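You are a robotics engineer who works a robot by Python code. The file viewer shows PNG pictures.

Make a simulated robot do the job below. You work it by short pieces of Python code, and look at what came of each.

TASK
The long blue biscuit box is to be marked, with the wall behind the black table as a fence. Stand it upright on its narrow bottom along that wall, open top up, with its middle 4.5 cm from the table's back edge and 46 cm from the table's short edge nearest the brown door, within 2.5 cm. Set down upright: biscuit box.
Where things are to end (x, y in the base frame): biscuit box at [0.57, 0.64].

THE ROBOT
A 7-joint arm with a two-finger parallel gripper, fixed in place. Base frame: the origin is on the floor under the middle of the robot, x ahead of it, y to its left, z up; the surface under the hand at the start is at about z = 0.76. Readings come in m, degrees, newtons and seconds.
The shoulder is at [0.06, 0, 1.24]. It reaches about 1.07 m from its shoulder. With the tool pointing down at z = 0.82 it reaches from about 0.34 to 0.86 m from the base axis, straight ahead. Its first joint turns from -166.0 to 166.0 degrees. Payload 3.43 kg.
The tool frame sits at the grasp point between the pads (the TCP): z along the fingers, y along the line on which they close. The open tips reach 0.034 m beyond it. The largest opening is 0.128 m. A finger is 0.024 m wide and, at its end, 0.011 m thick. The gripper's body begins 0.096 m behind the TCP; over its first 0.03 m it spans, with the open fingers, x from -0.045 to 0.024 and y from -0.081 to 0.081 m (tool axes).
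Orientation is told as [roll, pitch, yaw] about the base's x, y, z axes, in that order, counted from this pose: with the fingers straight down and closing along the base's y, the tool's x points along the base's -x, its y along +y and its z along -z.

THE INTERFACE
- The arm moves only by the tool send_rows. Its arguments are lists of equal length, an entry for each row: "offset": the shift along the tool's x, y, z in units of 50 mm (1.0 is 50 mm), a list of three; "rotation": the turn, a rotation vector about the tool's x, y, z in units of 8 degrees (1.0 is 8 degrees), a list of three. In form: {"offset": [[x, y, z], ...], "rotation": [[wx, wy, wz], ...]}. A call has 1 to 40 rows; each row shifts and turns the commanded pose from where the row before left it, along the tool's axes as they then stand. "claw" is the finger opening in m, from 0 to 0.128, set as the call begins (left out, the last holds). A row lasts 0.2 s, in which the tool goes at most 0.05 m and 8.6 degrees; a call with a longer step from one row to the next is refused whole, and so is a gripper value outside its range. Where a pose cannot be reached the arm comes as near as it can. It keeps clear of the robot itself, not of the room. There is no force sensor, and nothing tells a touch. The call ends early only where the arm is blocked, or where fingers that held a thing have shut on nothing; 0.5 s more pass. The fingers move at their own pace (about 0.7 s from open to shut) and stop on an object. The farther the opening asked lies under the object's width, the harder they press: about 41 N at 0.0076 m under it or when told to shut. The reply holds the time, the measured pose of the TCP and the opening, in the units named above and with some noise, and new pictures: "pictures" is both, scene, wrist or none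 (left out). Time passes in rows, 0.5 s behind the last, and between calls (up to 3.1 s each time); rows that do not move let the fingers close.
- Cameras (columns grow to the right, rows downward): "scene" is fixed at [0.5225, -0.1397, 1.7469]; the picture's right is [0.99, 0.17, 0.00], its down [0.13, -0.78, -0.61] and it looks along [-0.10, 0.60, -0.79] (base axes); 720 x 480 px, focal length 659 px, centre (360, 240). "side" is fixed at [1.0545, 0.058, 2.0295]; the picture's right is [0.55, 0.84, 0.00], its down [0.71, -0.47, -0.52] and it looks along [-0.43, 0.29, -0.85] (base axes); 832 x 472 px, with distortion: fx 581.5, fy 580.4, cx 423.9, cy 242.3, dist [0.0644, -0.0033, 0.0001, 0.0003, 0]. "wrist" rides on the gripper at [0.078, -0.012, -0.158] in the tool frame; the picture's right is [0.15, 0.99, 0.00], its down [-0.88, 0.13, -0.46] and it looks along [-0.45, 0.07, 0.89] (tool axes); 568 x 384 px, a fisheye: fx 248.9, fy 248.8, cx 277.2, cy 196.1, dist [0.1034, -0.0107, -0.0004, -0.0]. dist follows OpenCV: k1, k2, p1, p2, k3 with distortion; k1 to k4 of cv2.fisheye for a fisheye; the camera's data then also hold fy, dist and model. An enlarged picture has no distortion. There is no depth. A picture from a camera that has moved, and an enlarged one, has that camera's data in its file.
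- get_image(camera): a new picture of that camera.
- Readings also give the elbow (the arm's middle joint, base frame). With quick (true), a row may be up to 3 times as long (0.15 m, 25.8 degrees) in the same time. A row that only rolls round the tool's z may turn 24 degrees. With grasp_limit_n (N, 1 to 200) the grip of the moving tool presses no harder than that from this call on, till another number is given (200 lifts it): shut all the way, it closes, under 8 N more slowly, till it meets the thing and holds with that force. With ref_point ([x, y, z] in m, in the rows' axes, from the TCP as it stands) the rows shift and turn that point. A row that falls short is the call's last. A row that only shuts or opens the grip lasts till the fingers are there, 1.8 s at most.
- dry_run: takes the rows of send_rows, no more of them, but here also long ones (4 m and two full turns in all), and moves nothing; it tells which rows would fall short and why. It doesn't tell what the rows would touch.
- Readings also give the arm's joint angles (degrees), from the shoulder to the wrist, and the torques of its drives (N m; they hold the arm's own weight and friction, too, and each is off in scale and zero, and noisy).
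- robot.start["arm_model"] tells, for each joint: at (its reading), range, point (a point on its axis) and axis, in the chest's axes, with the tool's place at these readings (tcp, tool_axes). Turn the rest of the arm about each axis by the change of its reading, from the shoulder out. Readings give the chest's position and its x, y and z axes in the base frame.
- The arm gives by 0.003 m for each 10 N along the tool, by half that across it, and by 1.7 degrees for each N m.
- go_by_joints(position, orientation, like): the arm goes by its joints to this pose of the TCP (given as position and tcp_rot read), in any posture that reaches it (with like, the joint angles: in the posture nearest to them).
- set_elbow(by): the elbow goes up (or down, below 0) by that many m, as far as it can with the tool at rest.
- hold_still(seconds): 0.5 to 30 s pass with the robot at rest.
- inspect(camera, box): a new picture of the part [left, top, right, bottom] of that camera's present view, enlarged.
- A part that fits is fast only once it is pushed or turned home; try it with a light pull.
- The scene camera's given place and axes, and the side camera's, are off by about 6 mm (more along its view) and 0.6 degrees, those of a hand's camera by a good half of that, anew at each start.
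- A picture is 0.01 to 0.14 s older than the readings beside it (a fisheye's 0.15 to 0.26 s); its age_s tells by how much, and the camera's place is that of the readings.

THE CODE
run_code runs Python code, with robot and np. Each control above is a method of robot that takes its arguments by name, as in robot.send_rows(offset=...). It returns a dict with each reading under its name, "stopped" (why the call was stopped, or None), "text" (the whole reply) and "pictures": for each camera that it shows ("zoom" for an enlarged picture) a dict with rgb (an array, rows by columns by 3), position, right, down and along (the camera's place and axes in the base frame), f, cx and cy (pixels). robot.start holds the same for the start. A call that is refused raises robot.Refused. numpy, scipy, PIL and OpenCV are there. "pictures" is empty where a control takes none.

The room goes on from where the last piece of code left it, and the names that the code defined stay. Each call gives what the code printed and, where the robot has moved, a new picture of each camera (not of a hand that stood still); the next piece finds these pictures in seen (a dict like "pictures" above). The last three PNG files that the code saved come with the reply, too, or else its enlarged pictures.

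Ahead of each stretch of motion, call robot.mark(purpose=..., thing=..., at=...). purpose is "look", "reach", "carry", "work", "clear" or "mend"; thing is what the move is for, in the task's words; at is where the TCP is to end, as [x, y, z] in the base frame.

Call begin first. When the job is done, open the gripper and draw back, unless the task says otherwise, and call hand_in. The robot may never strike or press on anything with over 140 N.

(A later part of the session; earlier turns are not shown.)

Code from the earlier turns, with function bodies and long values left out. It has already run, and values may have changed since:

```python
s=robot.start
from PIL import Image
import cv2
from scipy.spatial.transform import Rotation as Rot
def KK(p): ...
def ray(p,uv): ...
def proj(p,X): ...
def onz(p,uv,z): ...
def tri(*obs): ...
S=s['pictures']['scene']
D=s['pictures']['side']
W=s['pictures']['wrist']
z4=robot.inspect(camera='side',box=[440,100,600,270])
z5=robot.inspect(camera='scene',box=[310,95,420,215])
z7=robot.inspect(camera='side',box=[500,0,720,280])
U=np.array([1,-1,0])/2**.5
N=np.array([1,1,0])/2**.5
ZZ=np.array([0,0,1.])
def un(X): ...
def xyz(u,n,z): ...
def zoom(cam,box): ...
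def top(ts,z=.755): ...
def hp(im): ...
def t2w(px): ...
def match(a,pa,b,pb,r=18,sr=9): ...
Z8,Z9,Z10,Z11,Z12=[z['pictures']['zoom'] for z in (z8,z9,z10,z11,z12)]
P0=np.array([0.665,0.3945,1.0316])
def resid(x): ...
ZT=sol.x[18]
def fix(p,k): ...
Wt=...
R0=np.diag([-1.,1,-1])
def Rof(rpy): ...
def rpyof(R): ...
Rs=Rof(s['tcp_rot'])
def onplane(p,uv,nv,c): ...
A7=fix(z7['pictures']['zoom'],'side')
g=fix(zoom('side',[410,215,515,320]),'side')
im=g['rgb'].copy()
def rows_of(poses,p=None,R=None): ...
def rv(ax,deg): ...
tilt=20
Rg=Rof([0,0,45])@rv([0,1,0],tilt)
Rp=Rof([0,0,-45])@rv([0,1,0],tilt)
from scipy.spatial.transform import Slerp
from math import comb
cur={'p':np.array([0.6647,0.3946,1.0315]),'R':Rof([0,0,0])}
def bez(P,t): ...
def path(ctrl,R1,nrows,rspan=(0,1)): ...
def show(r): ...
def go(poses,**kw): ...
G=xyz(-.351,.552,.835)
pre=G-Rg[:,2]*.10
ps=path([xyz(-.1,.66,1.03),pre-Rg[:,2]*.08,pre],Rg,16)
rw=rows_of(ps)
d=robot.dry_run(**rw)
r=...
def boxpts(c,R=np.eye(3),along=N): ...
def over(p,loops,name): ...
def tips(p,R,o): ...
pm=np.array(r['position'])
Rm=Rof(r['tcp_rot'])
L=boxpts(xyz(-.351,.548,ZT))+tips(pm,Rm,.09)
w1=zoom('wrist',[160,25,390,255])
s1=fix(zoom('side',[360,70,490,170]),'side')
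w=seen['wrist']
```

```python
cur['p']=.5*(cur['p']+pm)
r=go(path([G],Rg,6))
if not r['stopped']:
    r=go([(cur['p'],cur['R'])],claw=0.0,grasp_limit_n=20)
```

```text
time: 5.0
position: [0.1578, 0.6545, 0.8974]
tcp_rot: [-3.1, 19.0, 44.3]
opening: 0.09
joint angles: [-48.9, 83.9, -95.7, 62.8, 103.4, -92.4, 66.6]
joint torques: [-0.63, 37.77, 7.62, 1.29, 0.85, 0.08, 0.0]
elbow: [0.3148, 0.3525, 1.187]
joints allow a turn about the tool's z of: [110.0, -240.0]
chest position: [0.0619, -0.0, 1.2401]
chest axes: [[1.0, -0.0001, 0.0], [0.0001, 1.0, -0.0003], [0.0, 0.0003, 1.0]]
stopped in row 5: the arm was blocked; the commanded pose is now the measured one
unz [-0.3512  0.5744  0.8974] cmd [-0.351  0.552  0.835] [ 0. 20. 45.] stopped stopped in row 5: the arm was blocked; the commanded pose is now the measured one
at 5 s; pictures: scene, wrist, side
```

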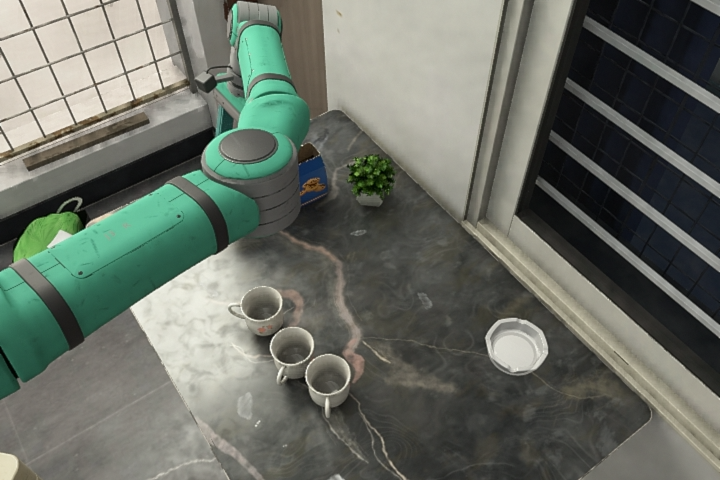

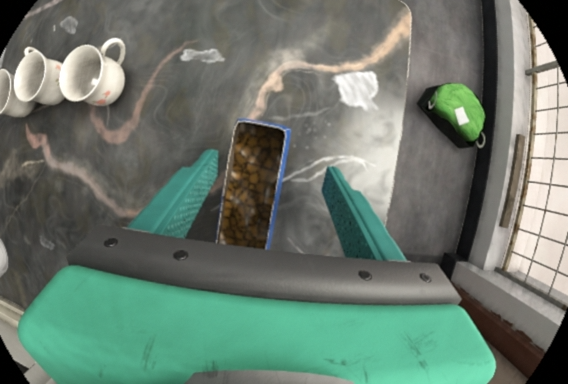

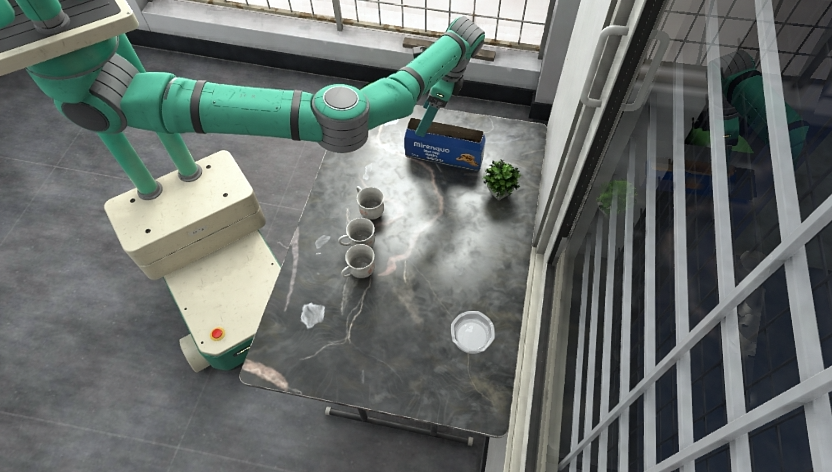

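```python
pm=np.array(r['position']);Rm=Rof(r['tcp_rot']);cur={'p':pm.copy(),'R':Rm.copy()}
w1=zoom('wrist',[160,60,390,290])
s1=fix(zoom('side',[390,90,530,200]),'side')
c1=fix(zoom('scene',[270,120,410,220]),'scene')
```

```text
at 5 s; pictures: 052_zoom.png, 053_zoom.png, 054_zoom.png
```

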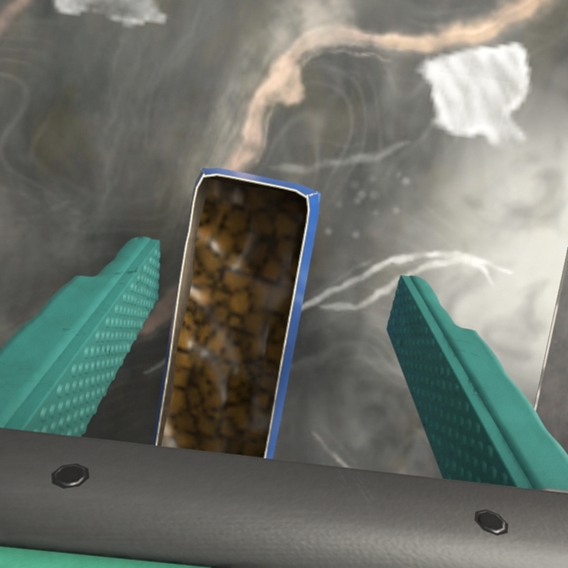

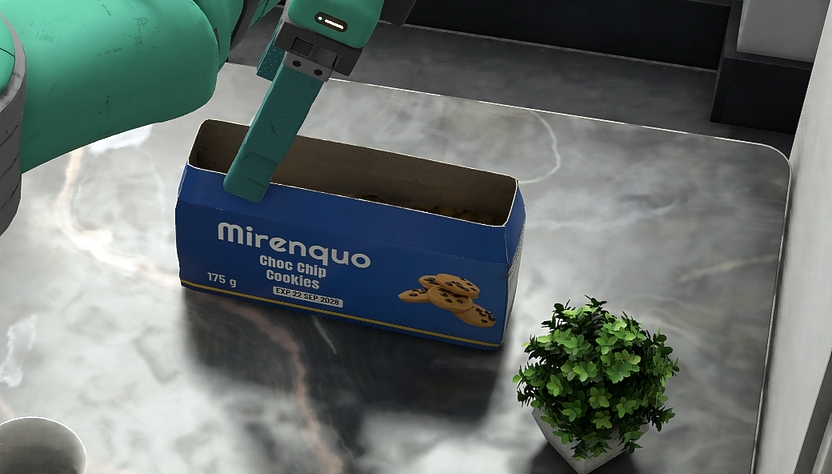

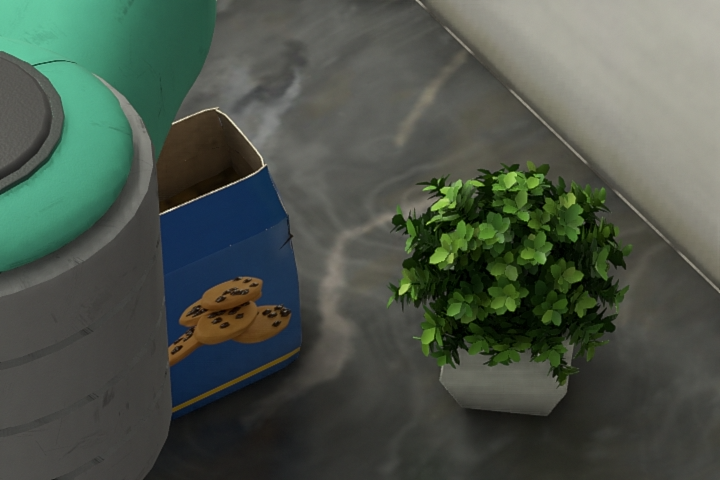

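```python
tp=np.array([un(onz(s1,uv,.8708)) for uv in[(187,165),(204,120),(518,177),(507,225)]]);print(tp,tp.mean(0))
print('bottom',un(onz(s1,(181,287),ZT)),un(onz(s1,(501,350),ZT)))
print(un(tri((s1,(518,177)),(c1,(217,108)))[0]),un(tri((s1,(507,225)),(c1,(266,165)))[0]))
for uv in[(201,174),(310,194),(157,445),(266,457)]: print(un(onz(w1,uv,.8708)))
c=tp.mean(0);ax=(tp[2]+tp[3]-tp[0]-tp[1]);ang=np.degrees(np.arctan2(ax[0],ax[1]));print(ang)
AL=rv(ZZ,-ang)@N
L=boxpts(xyz(c[0],c[1],ZT),along=AL)+tips(pm,Rm,.09)
print(un(np.array(L[3])),un(np.array(L[4])))
over(s1,L,'b.png');over(w1,L,'a.png')
```

```text
[[-0.3149  0.5241  0.8708]
 [-0.3529  0.5264  0.8708]
 [-0.3457  0.7233  0.8708]
 [-0.3068  0.7226  0.8708]] [-0.3301  0.6241  0.8708]
bottom [-0.3108  0.5177  0.7583] [-0.3014  0.7287  0.7583]
[-0.3462  0.7233  0.8691] [-0.3092  0.7224  0.8672]
[-0.3116  0.5238  0.8708]
[-0.3519  0.5251  0.8708]
[-0.3071  0.6277  0.8708]
[-0.3498  0.6264  0.8708]
2.237217522649541
[[-0.3943  0.5744  0.8591]
 [-0.3946  0.5517  0.8669]
 [-0.4056  0.5517  0.8663]
 [-0.4053  0.5744  0.8585]] [[-0.3044  0.5749  0.8637]
 [-0.3047  0.5522  0.8715]
 [-0.2937  0.5523  0.8721]
 [-0.2935  0.575   0.8643]]
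at 5 s; pictures: b.png, a.png
```

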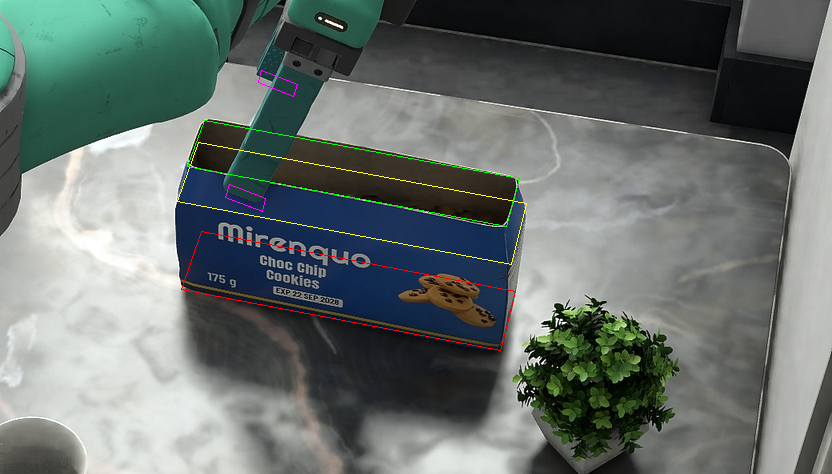

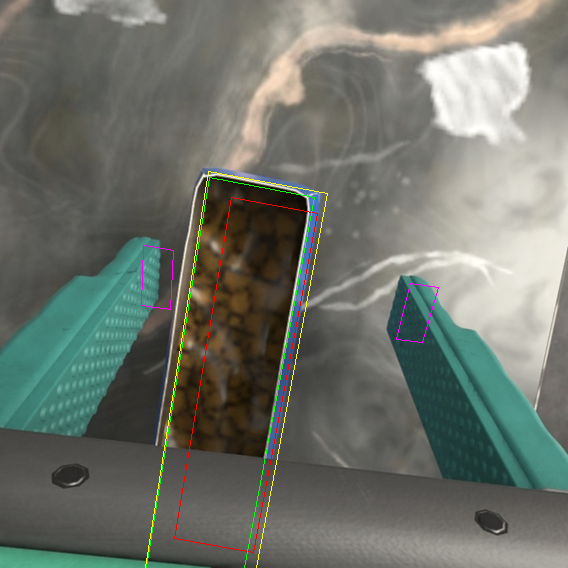

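```python
BC=xyz(c[0]-.0005,c[1],ZT);Rg2=rv(ZZ,-2.0)@Rg
G=BC+AL*.004;G[2]=.835;pre=G-Rg2[:,2]*.062
robot.mark(purpose='mend',thing='biscuit box',at=G.tolist())
r=go(path([cur['p']+U*.017+N*.025+ZZ*.003,pre],Rg2,6))
pm=np.array(r['position']);Rm=Rof(r['tcp_rot'])
L=boxpts(BC,along=AL)+tips(pm,Rm,.09)
over(zoom('wrist',[160,25,390,255]),L,'a.png');over(fix(zoom('side',[390,90,530,200]),'side'),L,'b.png')
```

```text
time: 6.7
position: [0.2252, 0.6934, 0.8946]
tcp_rot: [0.3, 20.3, 42.9]
opening: 0.09
joint angles: [-52.6, 82.5, -92.5, 42.8, 103.0, -94.8, 52.6]
joint torques: [-0.21, 39.03, 4.6, 1.08, 0.61, 0.03, 0.07]
elbow: [0.2865, 0.3692, 1.1811]
joints allow a turn about the tool's z of: [120.0, -220.0]
chest position: [0.0617, -0.0001, 1.2401]
chest axes: [[1.0, 0.0002, 0.0001], [-0.0002, 1.0, -0.0002], [-0.0001, 0.0002, 1.0]]
unz [-0.3311  0.6495  0.8946] cmd [-0.3297  0.6493  0.8933] [-0. 20. 43.] stopped None
at 7 s; pictures: scene, wrist, side, a.png, b.png
```

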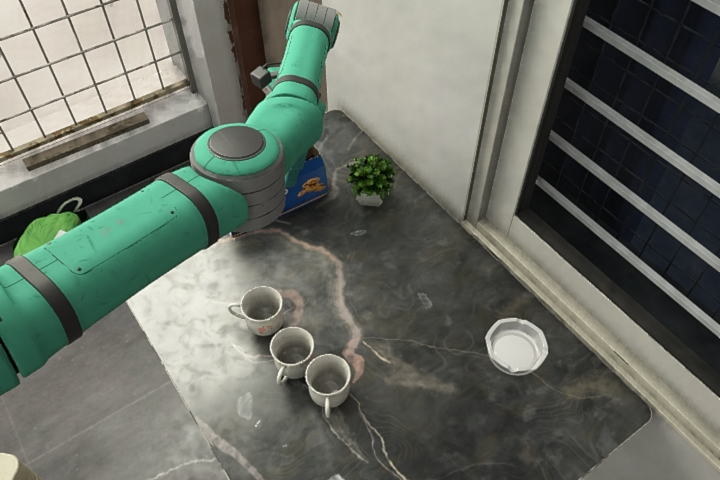

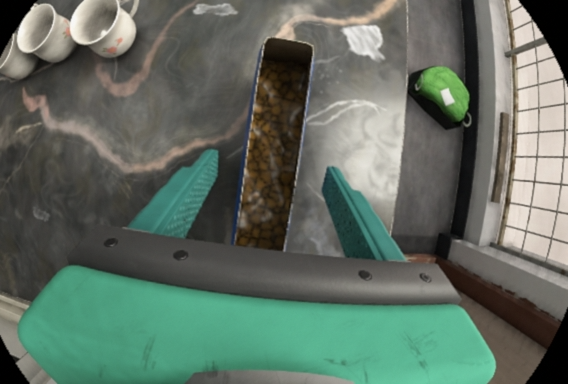

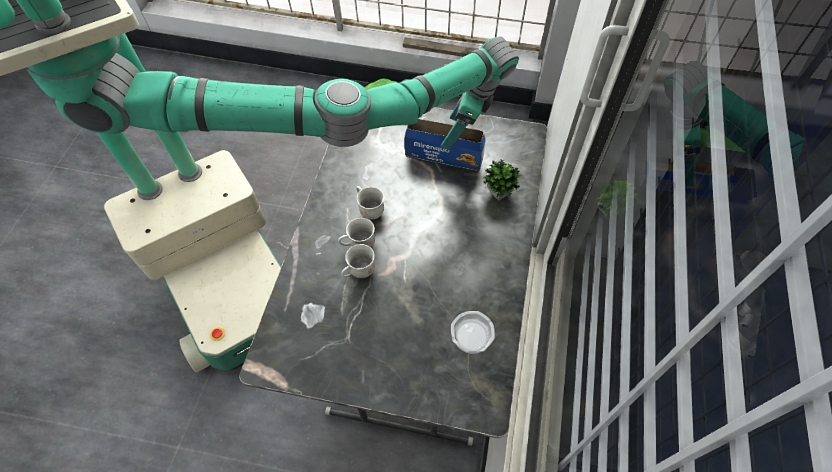

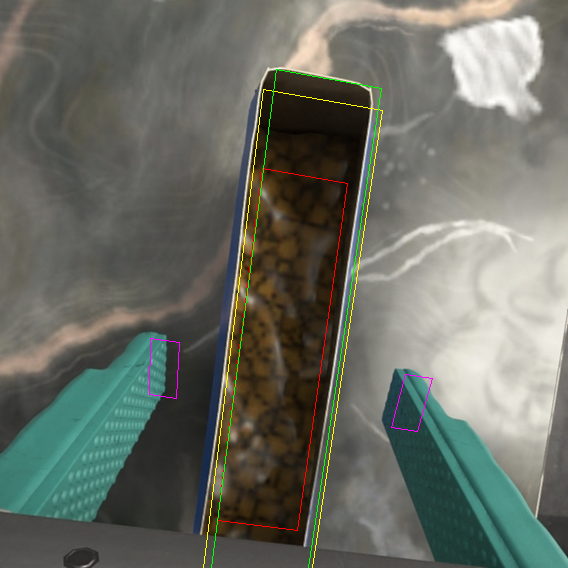

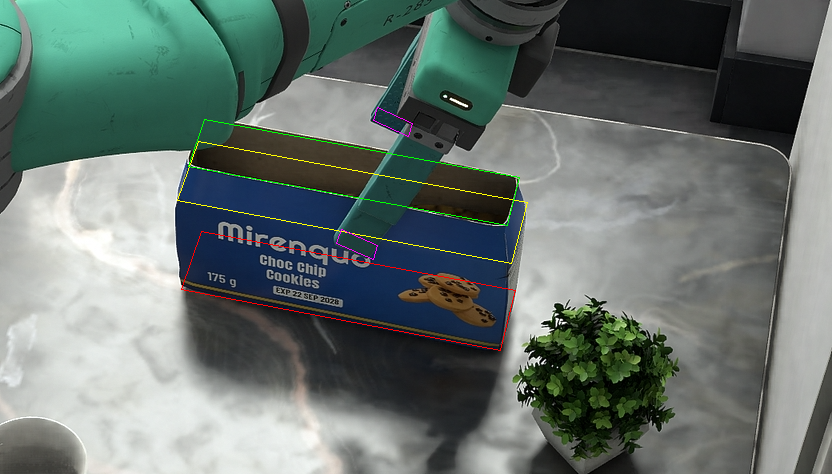

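```python
cur['p']=.5*(cur['p']+pm)
robot.mark(purpose='reach',thing='biscuit box',at=G.tolist())
r=go(path([G],Rg2,5))
if not r['stopped']:
    r=go([(cur['p'],cur['R'])],claw=0.0,grasp_limit_n=20)
pm=np.array(r['position']);Rm=Rof(r['tcp_rot'])
L=boxpts(BC,along=AL)+tips(pm,Rm,r['opening'])
over(zoom('wrist',[160,25,390,255]),L,'a.png');over(fix(zoom('side',[390,90,530,200]),'side'),L,'b.png')
```

```text
time: 8.1
position: [0.2096, 0.6776, 0.8353]
tcp_rot: [0.3, 20.2, 42.9]
opening: 0.09
joint angles: [-51.2, 78.6, -95.0, 46.9, 101.8, -90.0, 54.6]
joint torques: [-0.16, 38.6, 5.2, 0.99, 0.57, 0.1, 0.06]
elbow: [0.2947, 0.3587, 1.1516]
joints allow a turn about the tool's z of: [120.0, -220.0]
chest position: [0.0617, -0.0001, 1.2401]
chest axes: [[1.0, 0.0002, 0.0001], [-0.0002, 1.0, -0.0001], [-0.0001, 0.0001, 1.0]]
unz [-0.3309  0.6273  0.8353] cmd [-0.3304  0.6281  0.835 ] [-0. 20. 43.] stopped None
time: 10.3
position: [0.2099, 0.6774, 0.8351]
tcp_rot: [0.2, 20.2, 42.9]
opening: 0.0538
joint angles: [-51.2, 78.6, -94.9, 46.8, 101.7, -90.1, 54.6]
joint torques: [0.46, 40.1, 5.36, 1.13, 0.99, -0.17, 0.07]
elbow: [0.2954, 0.3582, 1.1491]
joints allow a turn about the tool's z of: [120.0, -220.0]
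chest position: [0.0617, -0.0001, 1.2401]
chest axes: [[1.0, 0.0002, 0.0001], [-0.0002, 1.0, -0.0002], [-0.0001, 0.0002, 1.0]]
unz [-0.3306  0.6274  0.8351] cmd [-0.3304  0.6281  0.835 ] [-0. 20. 43.] stopped None
at 10 s; pictures: scene, wrist, side, a.png, b.png
```

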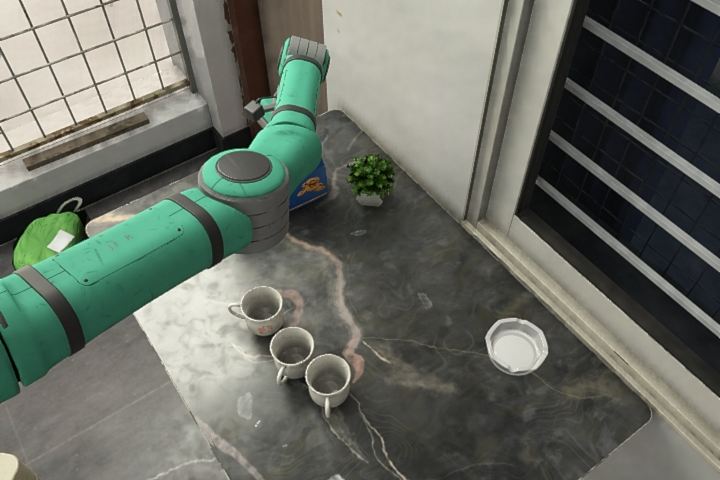

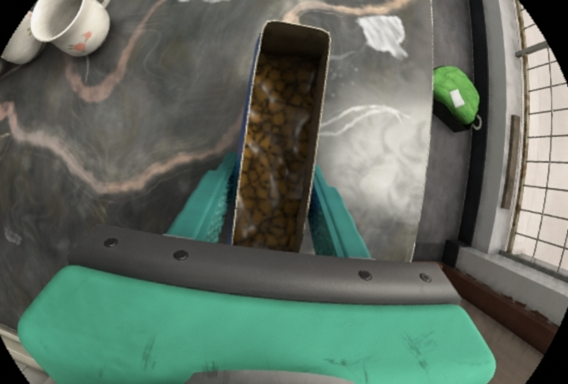

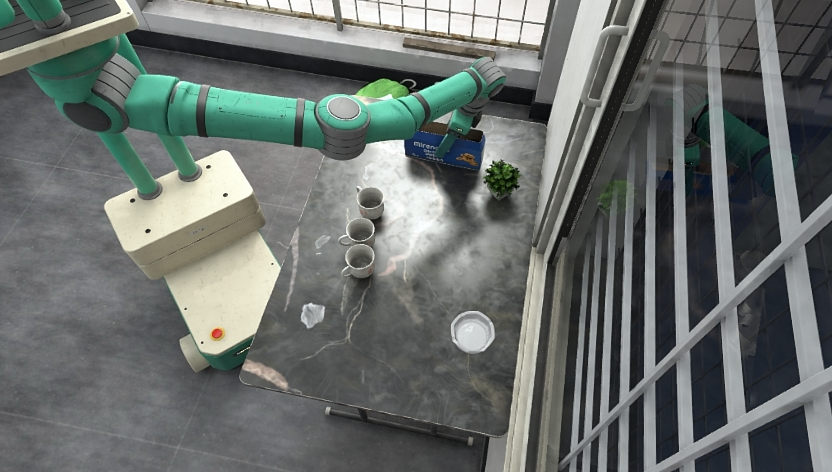

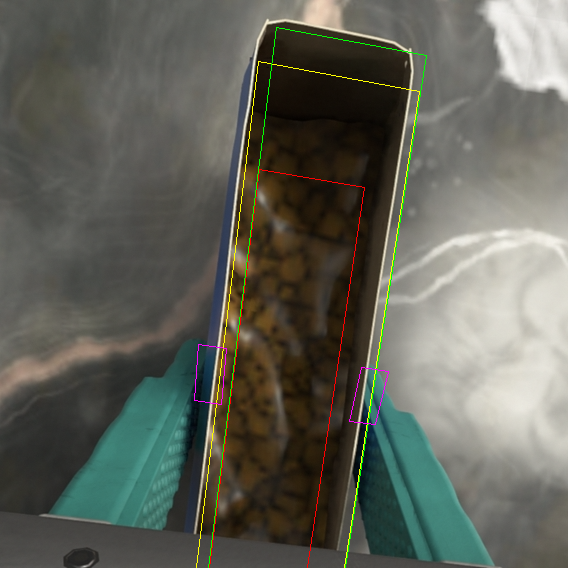

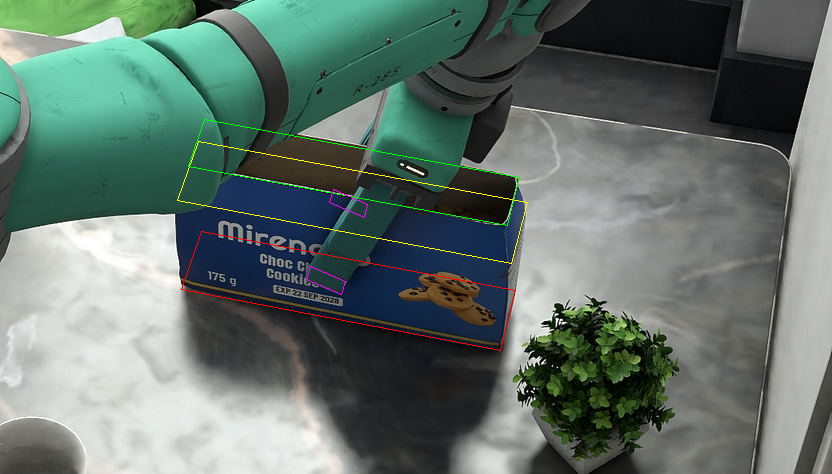

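```python
Lb=[np.array([Rg2.T@(q-G) for q in l]) for l in boxpts(BC,along=AL)]
samp=np.vstack([np.linspace(l[i],l[(i+1)%4],12) for l in Lb for i in range(4)])
Sx=fix(seen['scene'],'scene');Dx=fix(seen['side'],'side')
cups=[tri((Sx,a),(Dx,b))[0] for a,b in(((262,303),(370,197)),((291,345),(360,229)),((328,373),(360,257)))];print(un(np.array(cups)))
PL=xyz(-.241,.791,.826)
def clear(ps):
    a=b=c_=9
    for p,R in ps:
        X=p+samp@R.T;a=min(a,np.linalg.norm(X-PL,axis=1).min()-.06)
        for q in cups: b=min(b,np.hypot(np.maximum(0,np.linalg.norm((X-q)[:,:2],axis=1)-.045),np.maximum(0,X[:,2]-q[2])).min())
        c_=min(c_,.895-(X@N).max())
    return a,b,c_
Q=xyz(-.045,.812,.868)
ps=path([G+ZZ*.13,xyz(-.16,.62,.97),xyz(-.045,.72,.95),Q],Rp,18,rspan=(.08,.88))
rw=rows_of(ps);mx=(np.linalg.norm(rw['offset'],axis=1).max(),np.linalg.norm(rw['rotation'],axis=1).max());cl=clear(ps);print(mx,cl)
if mx[1]>1.05:
    ps=path([G+ZZ*.13,xyz(-.16,.62,.97),xyz(-.045,.72,.95),Q],Rp,21,rspan=(.08,.88))
    rw=rows_of(ps);print(np.linalg.norm(rw['rotation'],axis=1).max())
d=robot.dry_run(**rw);print(d['text'])
PT=xyz(-.045,.848,.835)
if 'every row' in d['text'] and min(cl)>.025:
    robot.mark(purpose='carry',thing='biscuit box',at=PT.tolist())
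    r=go(ps)
    pm=np.array(r['position']);Rm=Rof(r['tcp_rot'])
    L=[pm+l@Rm.T for l in Lb]+[boxpts(xyz(-.049,.849,ZT),along=U)[0]]
    over(zoom('wrist',[130,0,480,300]),L,'a.png');over(fix(zoom('side',[440,160,620,340]),'side'),L,'b.png');over(fix(zoom('scene',[340,60,610,300]),'scene'),L,'c.png')
```

```text
[[-0.1085  0.4736  0.8299]
 [-0.0153  0.4723  0.8248]
 [ 0.0601  0.4928  0.8248]]
(np.float64(0.6016780559621937), np.float64(1.1434780092592594)) (np.float64(0.0020247036232822757), np.float64(0.12037947371535618), np.float64(0.0575489308347612))
0.9525078500085752
every row is in reach
at 10 s; pictures: scene, wrist, side
```

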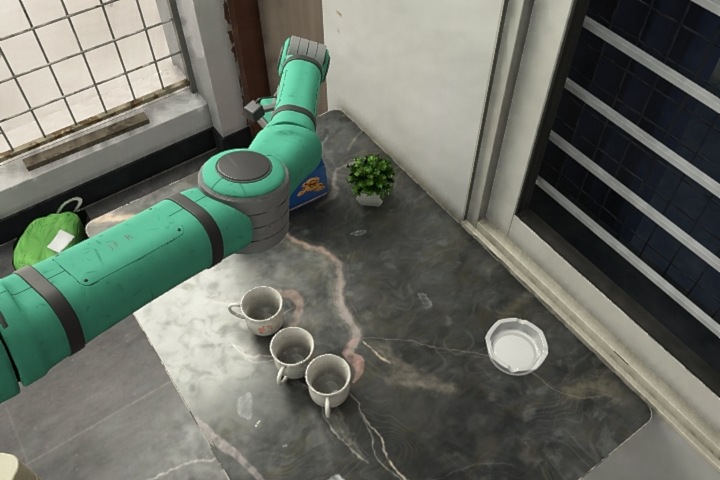

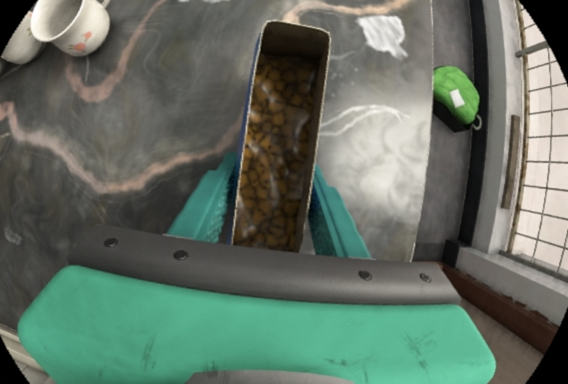

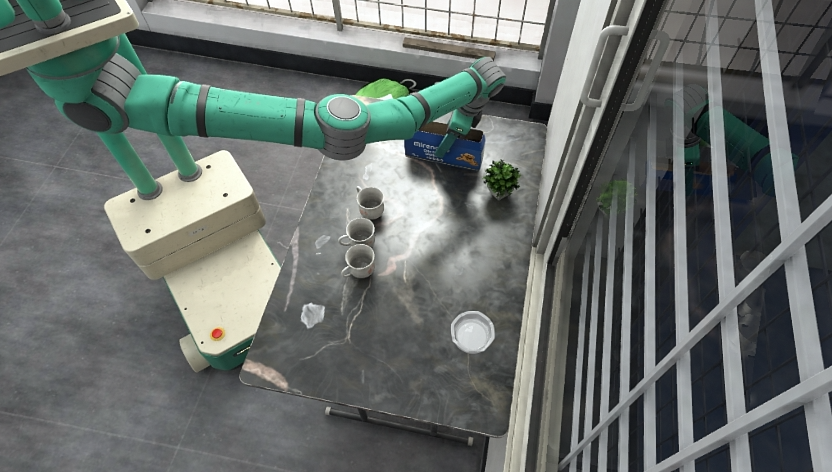

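```python
print('now',clear([(G,Rg2)]),'end',clear([(Q,Rp)]))
Q=xyz(-.042,.812,.868)
ps=path([G+ZZ*.14-N*.035,xyz(-.17,.58,.975),xyz(-.035,.72,.95),Q],Rp,19,rspan=(.06,.94))
rw=rows_of(ps);mx=(np.linalg.norm(rw['offset'],axis=1).max(),np.linalg.norm(rw['rotation'],axis=1).max());cl=clear(ps);print(mx,cl)
d=robot.dry_run(**rw);print(d['text'])
if 'every row' in d['text'] and min(cl)>.025 and mx[1]<1.07:
    robot.mark(purpose='carry',thing='biscuit box',at=PT.tolist())
    r=go(ps)
    pm=np.array(r['position']);Rm=Rof(r['tcp_rot'])
    L=[pm+l@Rm.T for l in Lb]+[boxpts(xyz(-.049,.849,ZT),along=U)[0]]
    over(zoom('wrist',[130,0,480,300]),L,'a.png');over(fix(zoom('side',[440,160,620,340]),'side'),L,'b.png');over(fix(zoom('scene',[340,60,610,300]),'scene'),L,'c.png')
```

```text
now (np.float64(0.02898305140106007), np.float64(0.1610821489030107), np.float64(0.16498298386634114)) end (np.float64(0.03359876424492683), np.float64(0.24883271752918862), np.float64(0.057548930834761314))
(np.float64(0.5986037502916832), np.float64(0.9755772992599135)) (np.float64(0.018901200039705995), np.float64(0.10237098619935711), np.float64(0.0575489308347612))
every row is in reach
at 10 s; pictures: scene, wrist, side
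```

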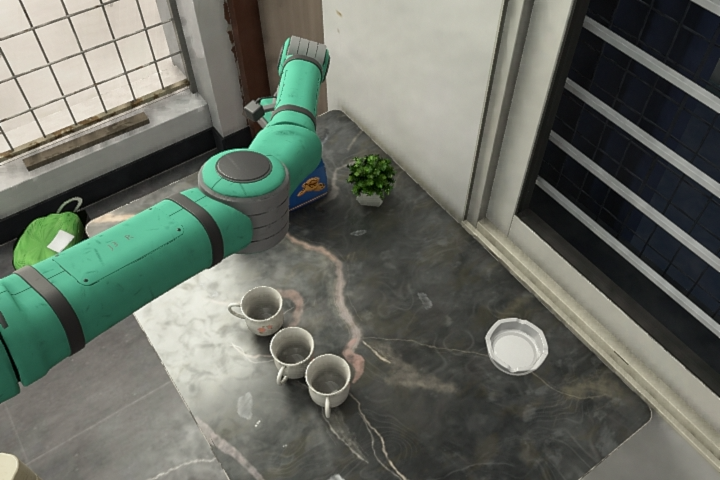

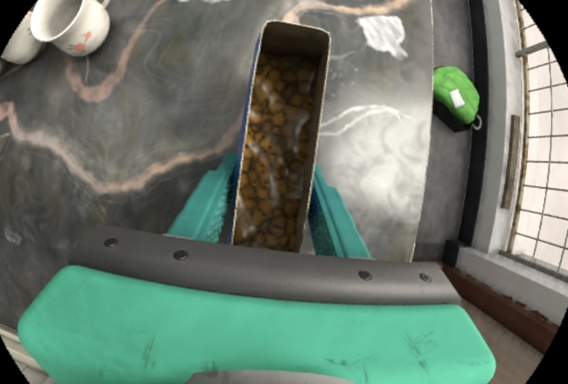

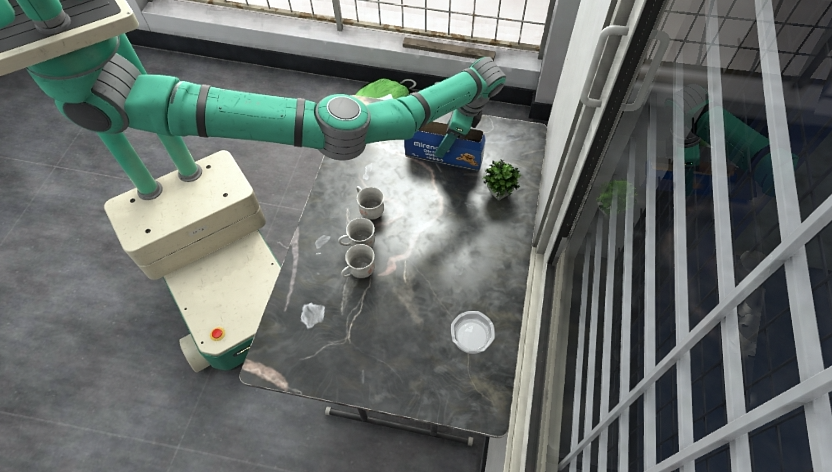

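```python
ps=path([G+ZZ*.145-N*.06,xyz(-.18,.56,.975),xyz(-.035,.71,.95),Q],Rp,19,rspan=(.08,.95))
rw=rows_of(ps);mx=(np.linalg.norm(rw['offset'],axis=1).max(),np.linalg.norm(rw['rotation'],axis=1).max());cl=clear(ps);print(mx,cl)
d=robot.dry_run(**rw);print(d['text'])
if 'every row' in d['text'] and min(cl)>.025 and mx[1]<1.07:
    robot.mark(purpose='carry',thing='biscuit box',at=PT.tolist())
    r=go(ps)
    pm=np.array(r['position']);Rm=Rof(r['tcp_rot'])
    L=[pm+l@Rm.T for l in Lb]+[boxpts(xyz(-.049,.849,ZT),along=U)[0]]
    over(zoom('wrist',[130,0,480,300]),L,'a.png');over(fix(zoom('side',[440,160,620,340]),'side'),L,'b.png');over(fix(zoom('scene',[340,60,610,300]),'scene'),L,'c.png')
```

```text
(np.float64(0.620231105471555), np.float64(0.9860630677176108)) (np.float64(0.0205741144750006), np.float64(0.09246154020909847), np.float64(0.0575489308347612))
every row is in reach
at 10 s; pictures: scene, wrist, side
```

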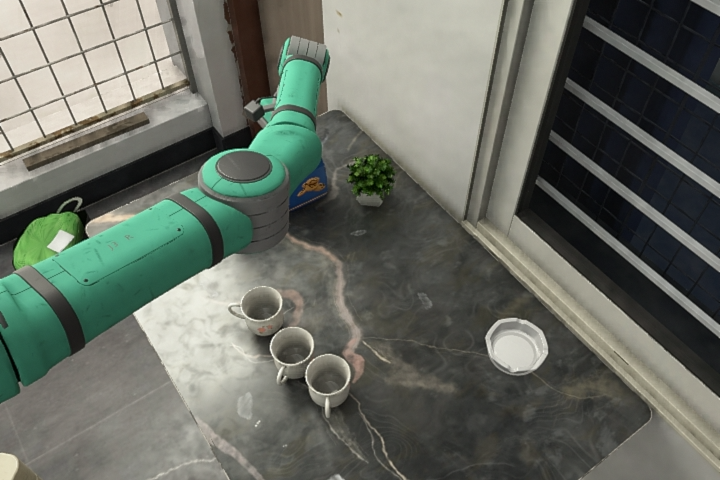

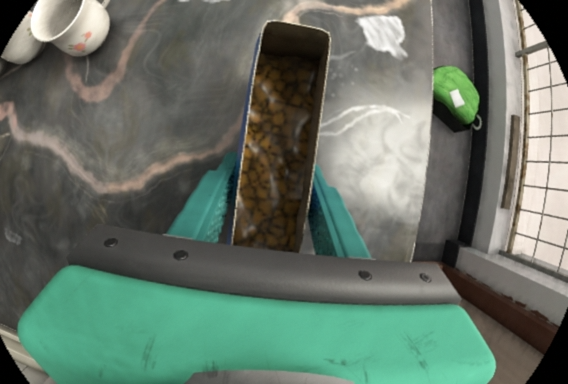

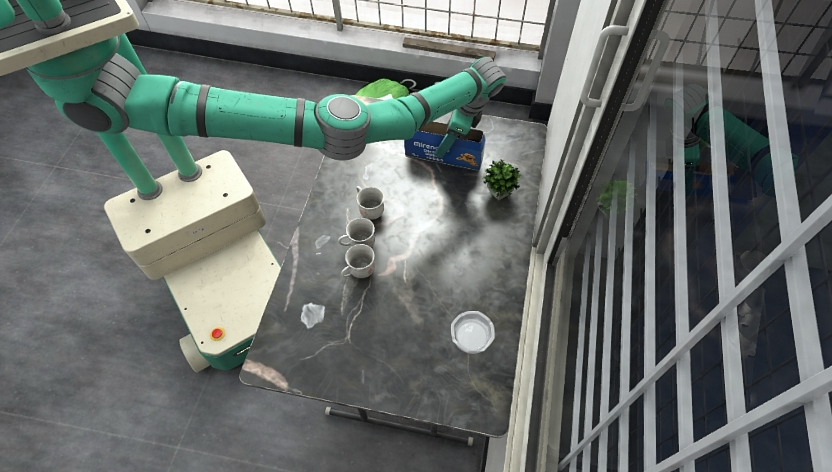

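```python
print(np.array([clear([q])[0] for q in ps]))
Q=xyz(-.038,.812,.868)
ps=path([G+ZZ*.14-N*.04,xyz(-.17,.58,.97),xyz(-.005,.71,.95),Q],Rp,19,rspan=(.06,.94))
print(np.array([clear([q])[0] for q in ps]))
rw=rows_of(ps);mx=(np.linalg.norm(rw['offset'],axis=1).max(),np.linalg.norm(rw['rotation'],axis=1).max());cl=clear(ps);print(mx,cl)
d=robot.dry_run(**rw);print(d['text'])
if 'every row' in d['text'] and min(cl)>.025 and mx[1]<1.07:
    robot.mark(purpose='carry',thing='biscuit box',at=PT.tolist())
    r=go(ps)
    pm=np.array(r['position']);Rm=Rof(r['tcp_rot'])
    L=[pm+l@Rm.T for l in Lb]+[boxpts(xyz(-.049,.849,ZT),along=U)[0]]
    over(zoom('wrist',[130,0,480,300]),L,'a.png');over(fix(zoom('side',[440,160,620,340]),'side'),L,'b.png');over(fix(zoom('scene',[340,60,610,300]),'scene'),L,'c.png')
```

```text
[0.0314 0.0394 0.0401 0.0395 0.0449 0.0428 0.0456 0.06   0.0824 0.0966
 0.0963 0.0821 0.0561 0.0319 0.0206 0.0253 0.0324 0.0355 0.0364]
[0.031  0.0378 0.0345 0.0302 0.0322 0.0284 0.0362 0.0572 0.0826 0.0962
 0.0958 0.0818 0.0578 0.0395 0.0325 0.0367 0.0399 0.0402 0.0401]
(np.float64(0.6144332838796915), np.float64(0.9755772992599135)) (np.float64(0.028403414862488957), np.float64(0.09429905138951317), np.float64(0.0575489308347612))
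every row is in reach
time: 14.5
position: [0.5477, 0.5999, 0.8677]
tcp_rot: [-0.2, 20.4, -45.1]
opening: 0.0538
joint angles: [-21.3, 79.9, -92.2, 48.4, 103.1, -73.7, 111.3]
joint torques: [-0.23, 40.93, 6.54, 1.69, 0.81, 0.79, 0.01]
elbow: [0.4458, 0.1942, 1.1619]
joints allow a turn about the tool's z of: [60.0, -280.0]
chest position: [0.0618, -0.0002, 1.2401]
chest axes: [[1.0, 0.0, 0.0], [0.0, 1.0, -0.0001], [0.0, 0.0001, 1.0]]
unz [-0.0369  0.8115  0.8677] cmd [-0.038  0.812  0.868] [  0.  20. -45.] stopped None
at 14 s; pictures: scene, wrist, side, a.png, b.png, c.png
```

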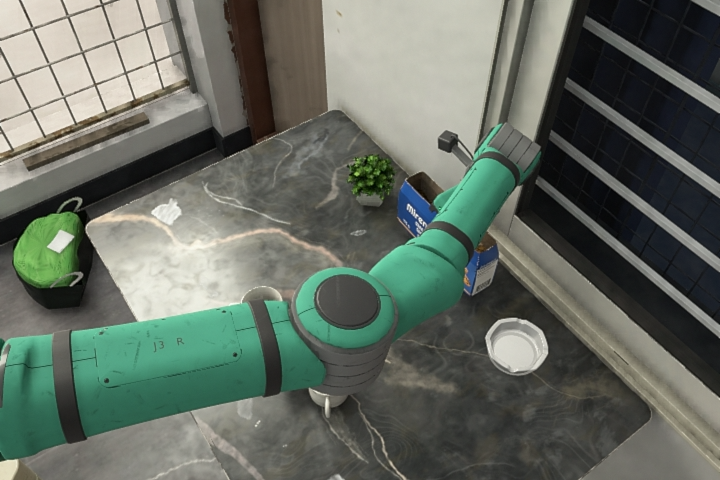

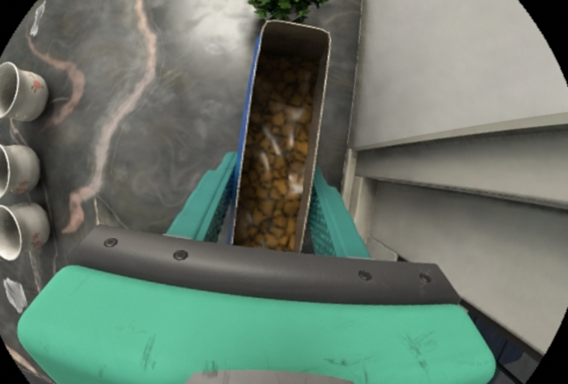

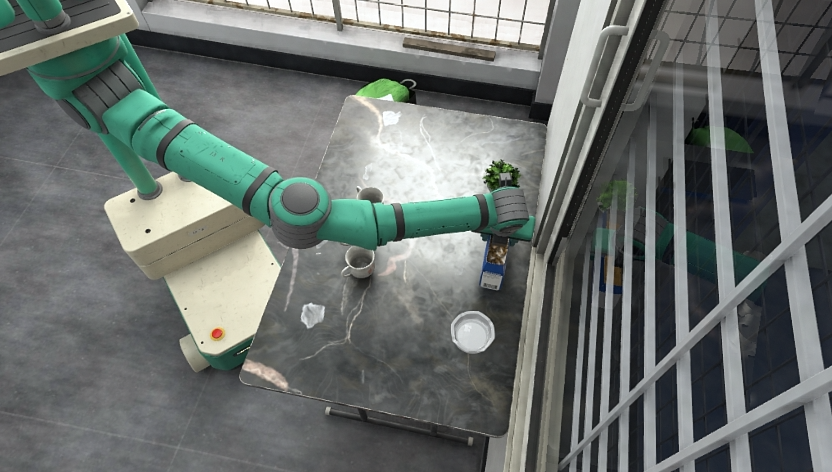

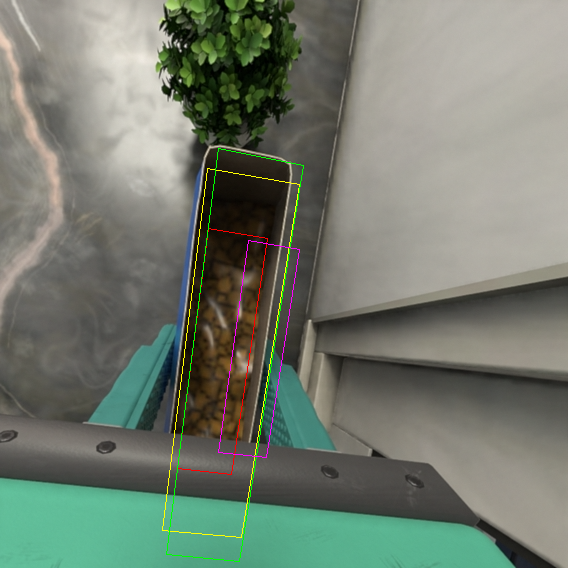

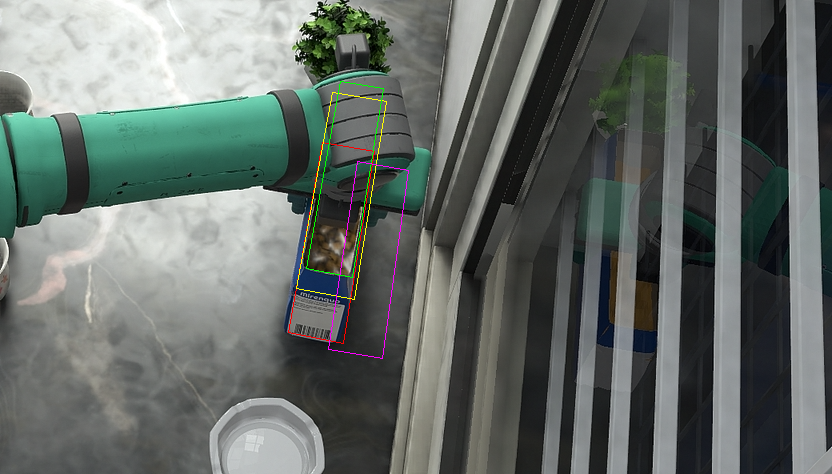

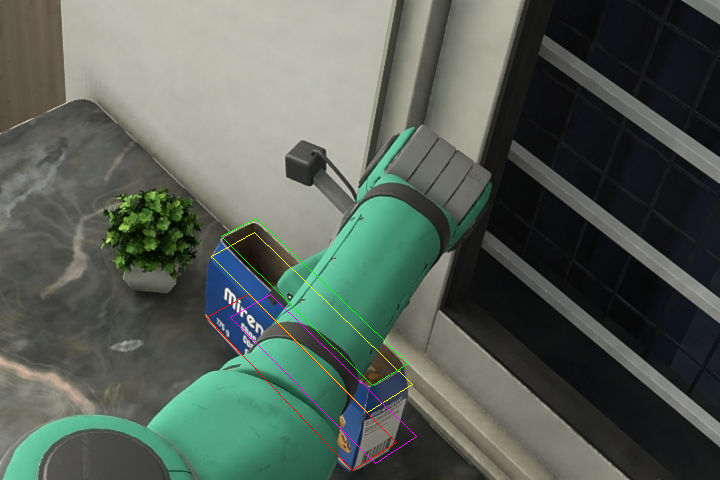

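```python
r=go(path([xyz(-.043,.837,.851)],Rp,4))
e=un(r['position'])-un(cur['p']);dr=np.degrees(Rot.from_matrix(Rof(r['tcp_rot'])@Rp.T).magnitude());print(e,dr)
if not r['stopped'] and abs(e[1])<.002 and dr<.8 and abs(r['joint angles'][0])<160:
    r=go(path([xyz(-.045,.848,.845),xyz(-.045,.848,.835)],Rp,5))
pm=np.array(r['position']);Rm=Rof(r['tcp_rot'])
L=[pm+l@Rm.T for l in Lb]+[boxpts(xyz(-.049,.849,ZT),along=U)[0]]
over(zoom('wrist',[130,0,480,300]),L,'a.png');over(fix(zoom('side',[470,200,590,320]),'side'),L[3:],'b.png');over(fix(zoom('scene',[380,150,560,310]),'scene'),L[3:],'c.png')
```

```text
time: 15.6
position: [0.5623, 0.6214, 0.8499]
tcp_rot: [-0.2, 20.4, -45.1]
opening: 0.0538
joint angles: [-28.9, 78.6, -90.1, 33.2, 104.0, -75.0, 103.3]
joint torques: [0.63, 41.9, 4.45, 1.77, 0.86, 0.61, 0.05]
elbow: [0.4128, 0.2407, 1.1553]
joints allow a turn about the tool's z of: [70.0, -270.0]
chest position: [0.0618, -0.0001, 1.2401]
chest axes: [[1.0, 0.0001, 0.0], [-0.0001, 1.0, -0.0001], [0.0, 0.0001, 1.0]]
unz [-0.0418  0.837   0.8499] cmd [-0.043  0.837  0.851] [  0.  20. -45.] stopped None
[ 0.0012  0.     -0.0011] 0.4429309562102445
time: 16.9
position: [0.5672, 0.6307, 0.8355]
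tcp_rot: [0.1, 20.5, -45.0]
opening: 0.0538
joint angles: [-36.9, 77.7, -87.9, 16.8, 105.2, -76.4, 94.5]
joint torques: [-0.41, 39.18, 1.51, 1.25, 0.58, 0.52, -0.02]
elbow: [0.3726, 0.2866, 1.148]
joints allow a turn about the tool's z of: [80.0, -270.0]
chest position: [0.0616, -0.0003, 1.2401]
chest axes: [[1.0, 0.0001, 0.0001], [-0.0001, 1.0, 0.0], [-0.0001, 0.0, 1.0]]
unz [-0.0449  0.847   0.8355] cmd [-0.045  0.848  0.835] [  0.  20. -45.] stopped None
at 17 s; pictures: scene, wrist, side, a.png, b.png, c.png
```

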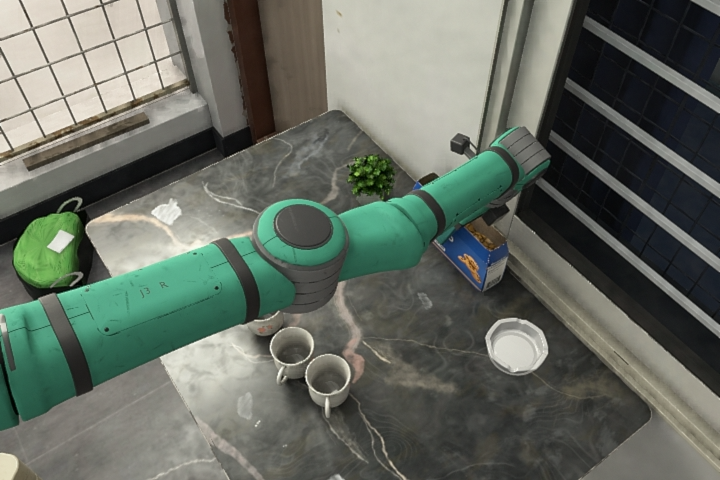

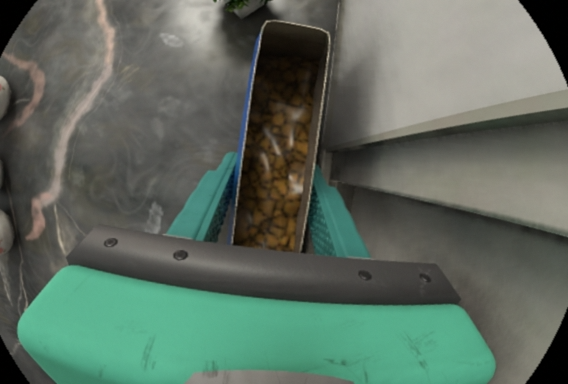

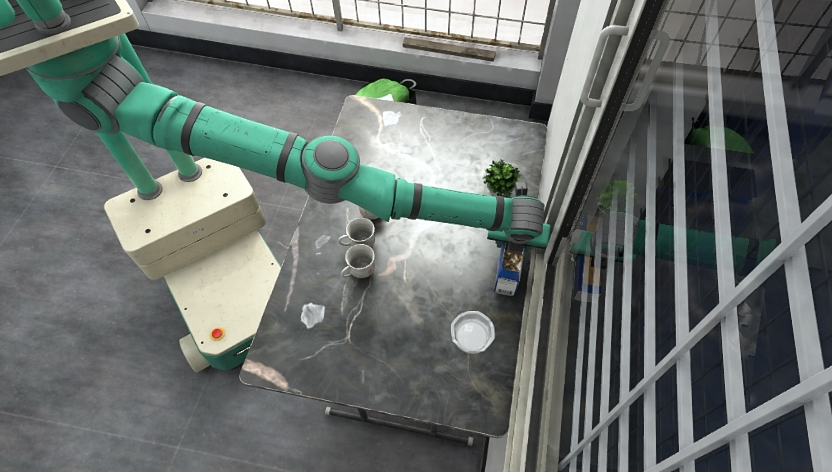

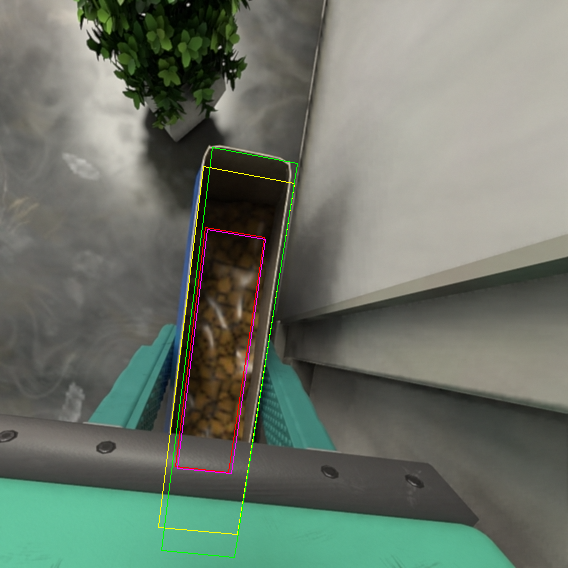

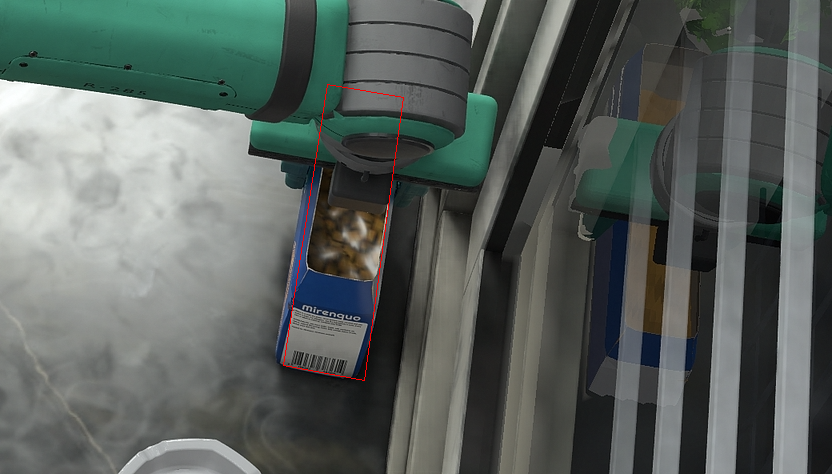

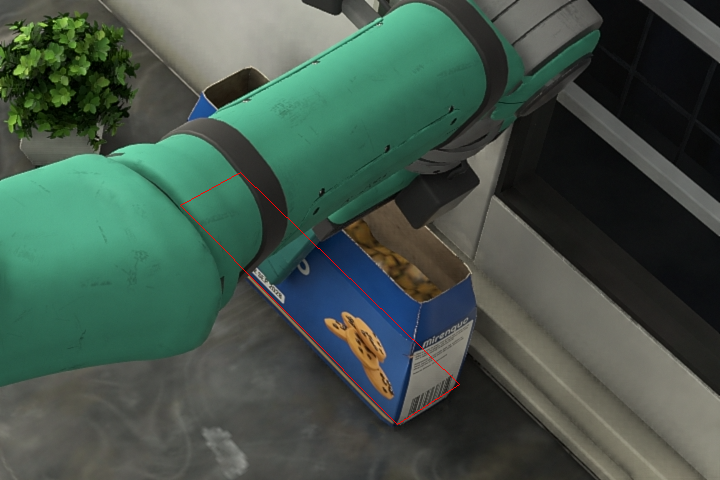

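```python
E=xyz(.02,.77,.98)
robot.mark(purpose='clear',thing='biscuit box',at=E.tolist())
p0=cur['p'].copy();up=-Rp[:,2]
ps=[(p0+up*d_,Rp) for d_ in(.008,.028,.056,.086)]
p1=ps[-1][0];B=bez([p1,p1+up*.055,E],np.array([.26,.53,.76,.92,1.]))
ps+=[(b,Rp) for b in B]
rw=rows_of(ps);print(np.linalg.norm(rw['offset'],axis=1));d=robot.dry_run(**rw);print(d['text'])
if 'every row' in d['text']:
    r=go([(p0,Rp)],claw=.072)
    if r['opening']>.068: r=go(ps)
L=boxpts(xyz(-.049,.849,ZT),along=U)
f1=fix(zoom('side',[470,200,590,320]),'side');f2=fix(zoom('scene',[380,150,560,310]),'scene');f3=zoom('wrist',[220,0,480,240])
over(f3,L[2:],'a.png');over(f1,L[::2],'b.png');over(f2,L[::2],'c.png')
```

```text
[0.16   0.4    0.56   0.6    0.5321 0.549  0.547  0.4497 0.2497]
every row is in reach
time: 17.8
position: [0.5683, 0.6306, 0.8354]
tcp_rot: [0.1, 20.5, -45.0]
opening: 0.0717
joint angles: [-36.5, 77.6, -88.0, 17.4, 105.1, -76.3, 94.8]
joint torques: [-0.02, 41.41, 1.58, 1.52, 0.9, 0.35, 0.01]
elbow: [0.378, 0.2844, 1.1468]
joints allow a turn about the tool's z of: [80.0, -270.0]
chest position: [0.0617, -0.0002, 1.2401]
chest axes: [[1.0, 0.0001, 0.0001], [-0.0001, 1.0, -0.0001], [-0.0001, 0.0001, 1.0]]
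unz [-0.0441  0.8478  0.8354] cmd [-0.045  0.848  0.835] [ -0.  20. -45.] stopped None
time: 20.6
position: [0.5602, 0.5289, 0.9776]
tcp_rot: [0.1, 20.5, -45.0]
opening: 0.0717
joint angles: [-8.7, 87.9, -90.7, 66.2, 106.4, -78.6, 117.9]
joint torques: [-0.65, 35.64, 6.99, 0.25, 0.81, 0.51, -0.02]
elbow: [0.4813, 0.1054, 1.2257]
joints allow a turn about the tool's z of: [70.0, -290.0]
chest position: [0.0618, -0.0002, 1.2401]
chest axes: [[1.0, -0.0002, 0.0], [0.0002, 1.0, -0.0001], [0.0, 0.0001, 1.0]]
unz [0.0221 0.7701 0.9776] cmd [0.02 0.77 0.98] [ -0.  20. -45.] stopped None
at 21 s; pictures: scene, wrist, side, a.png, b.png, c.png
```

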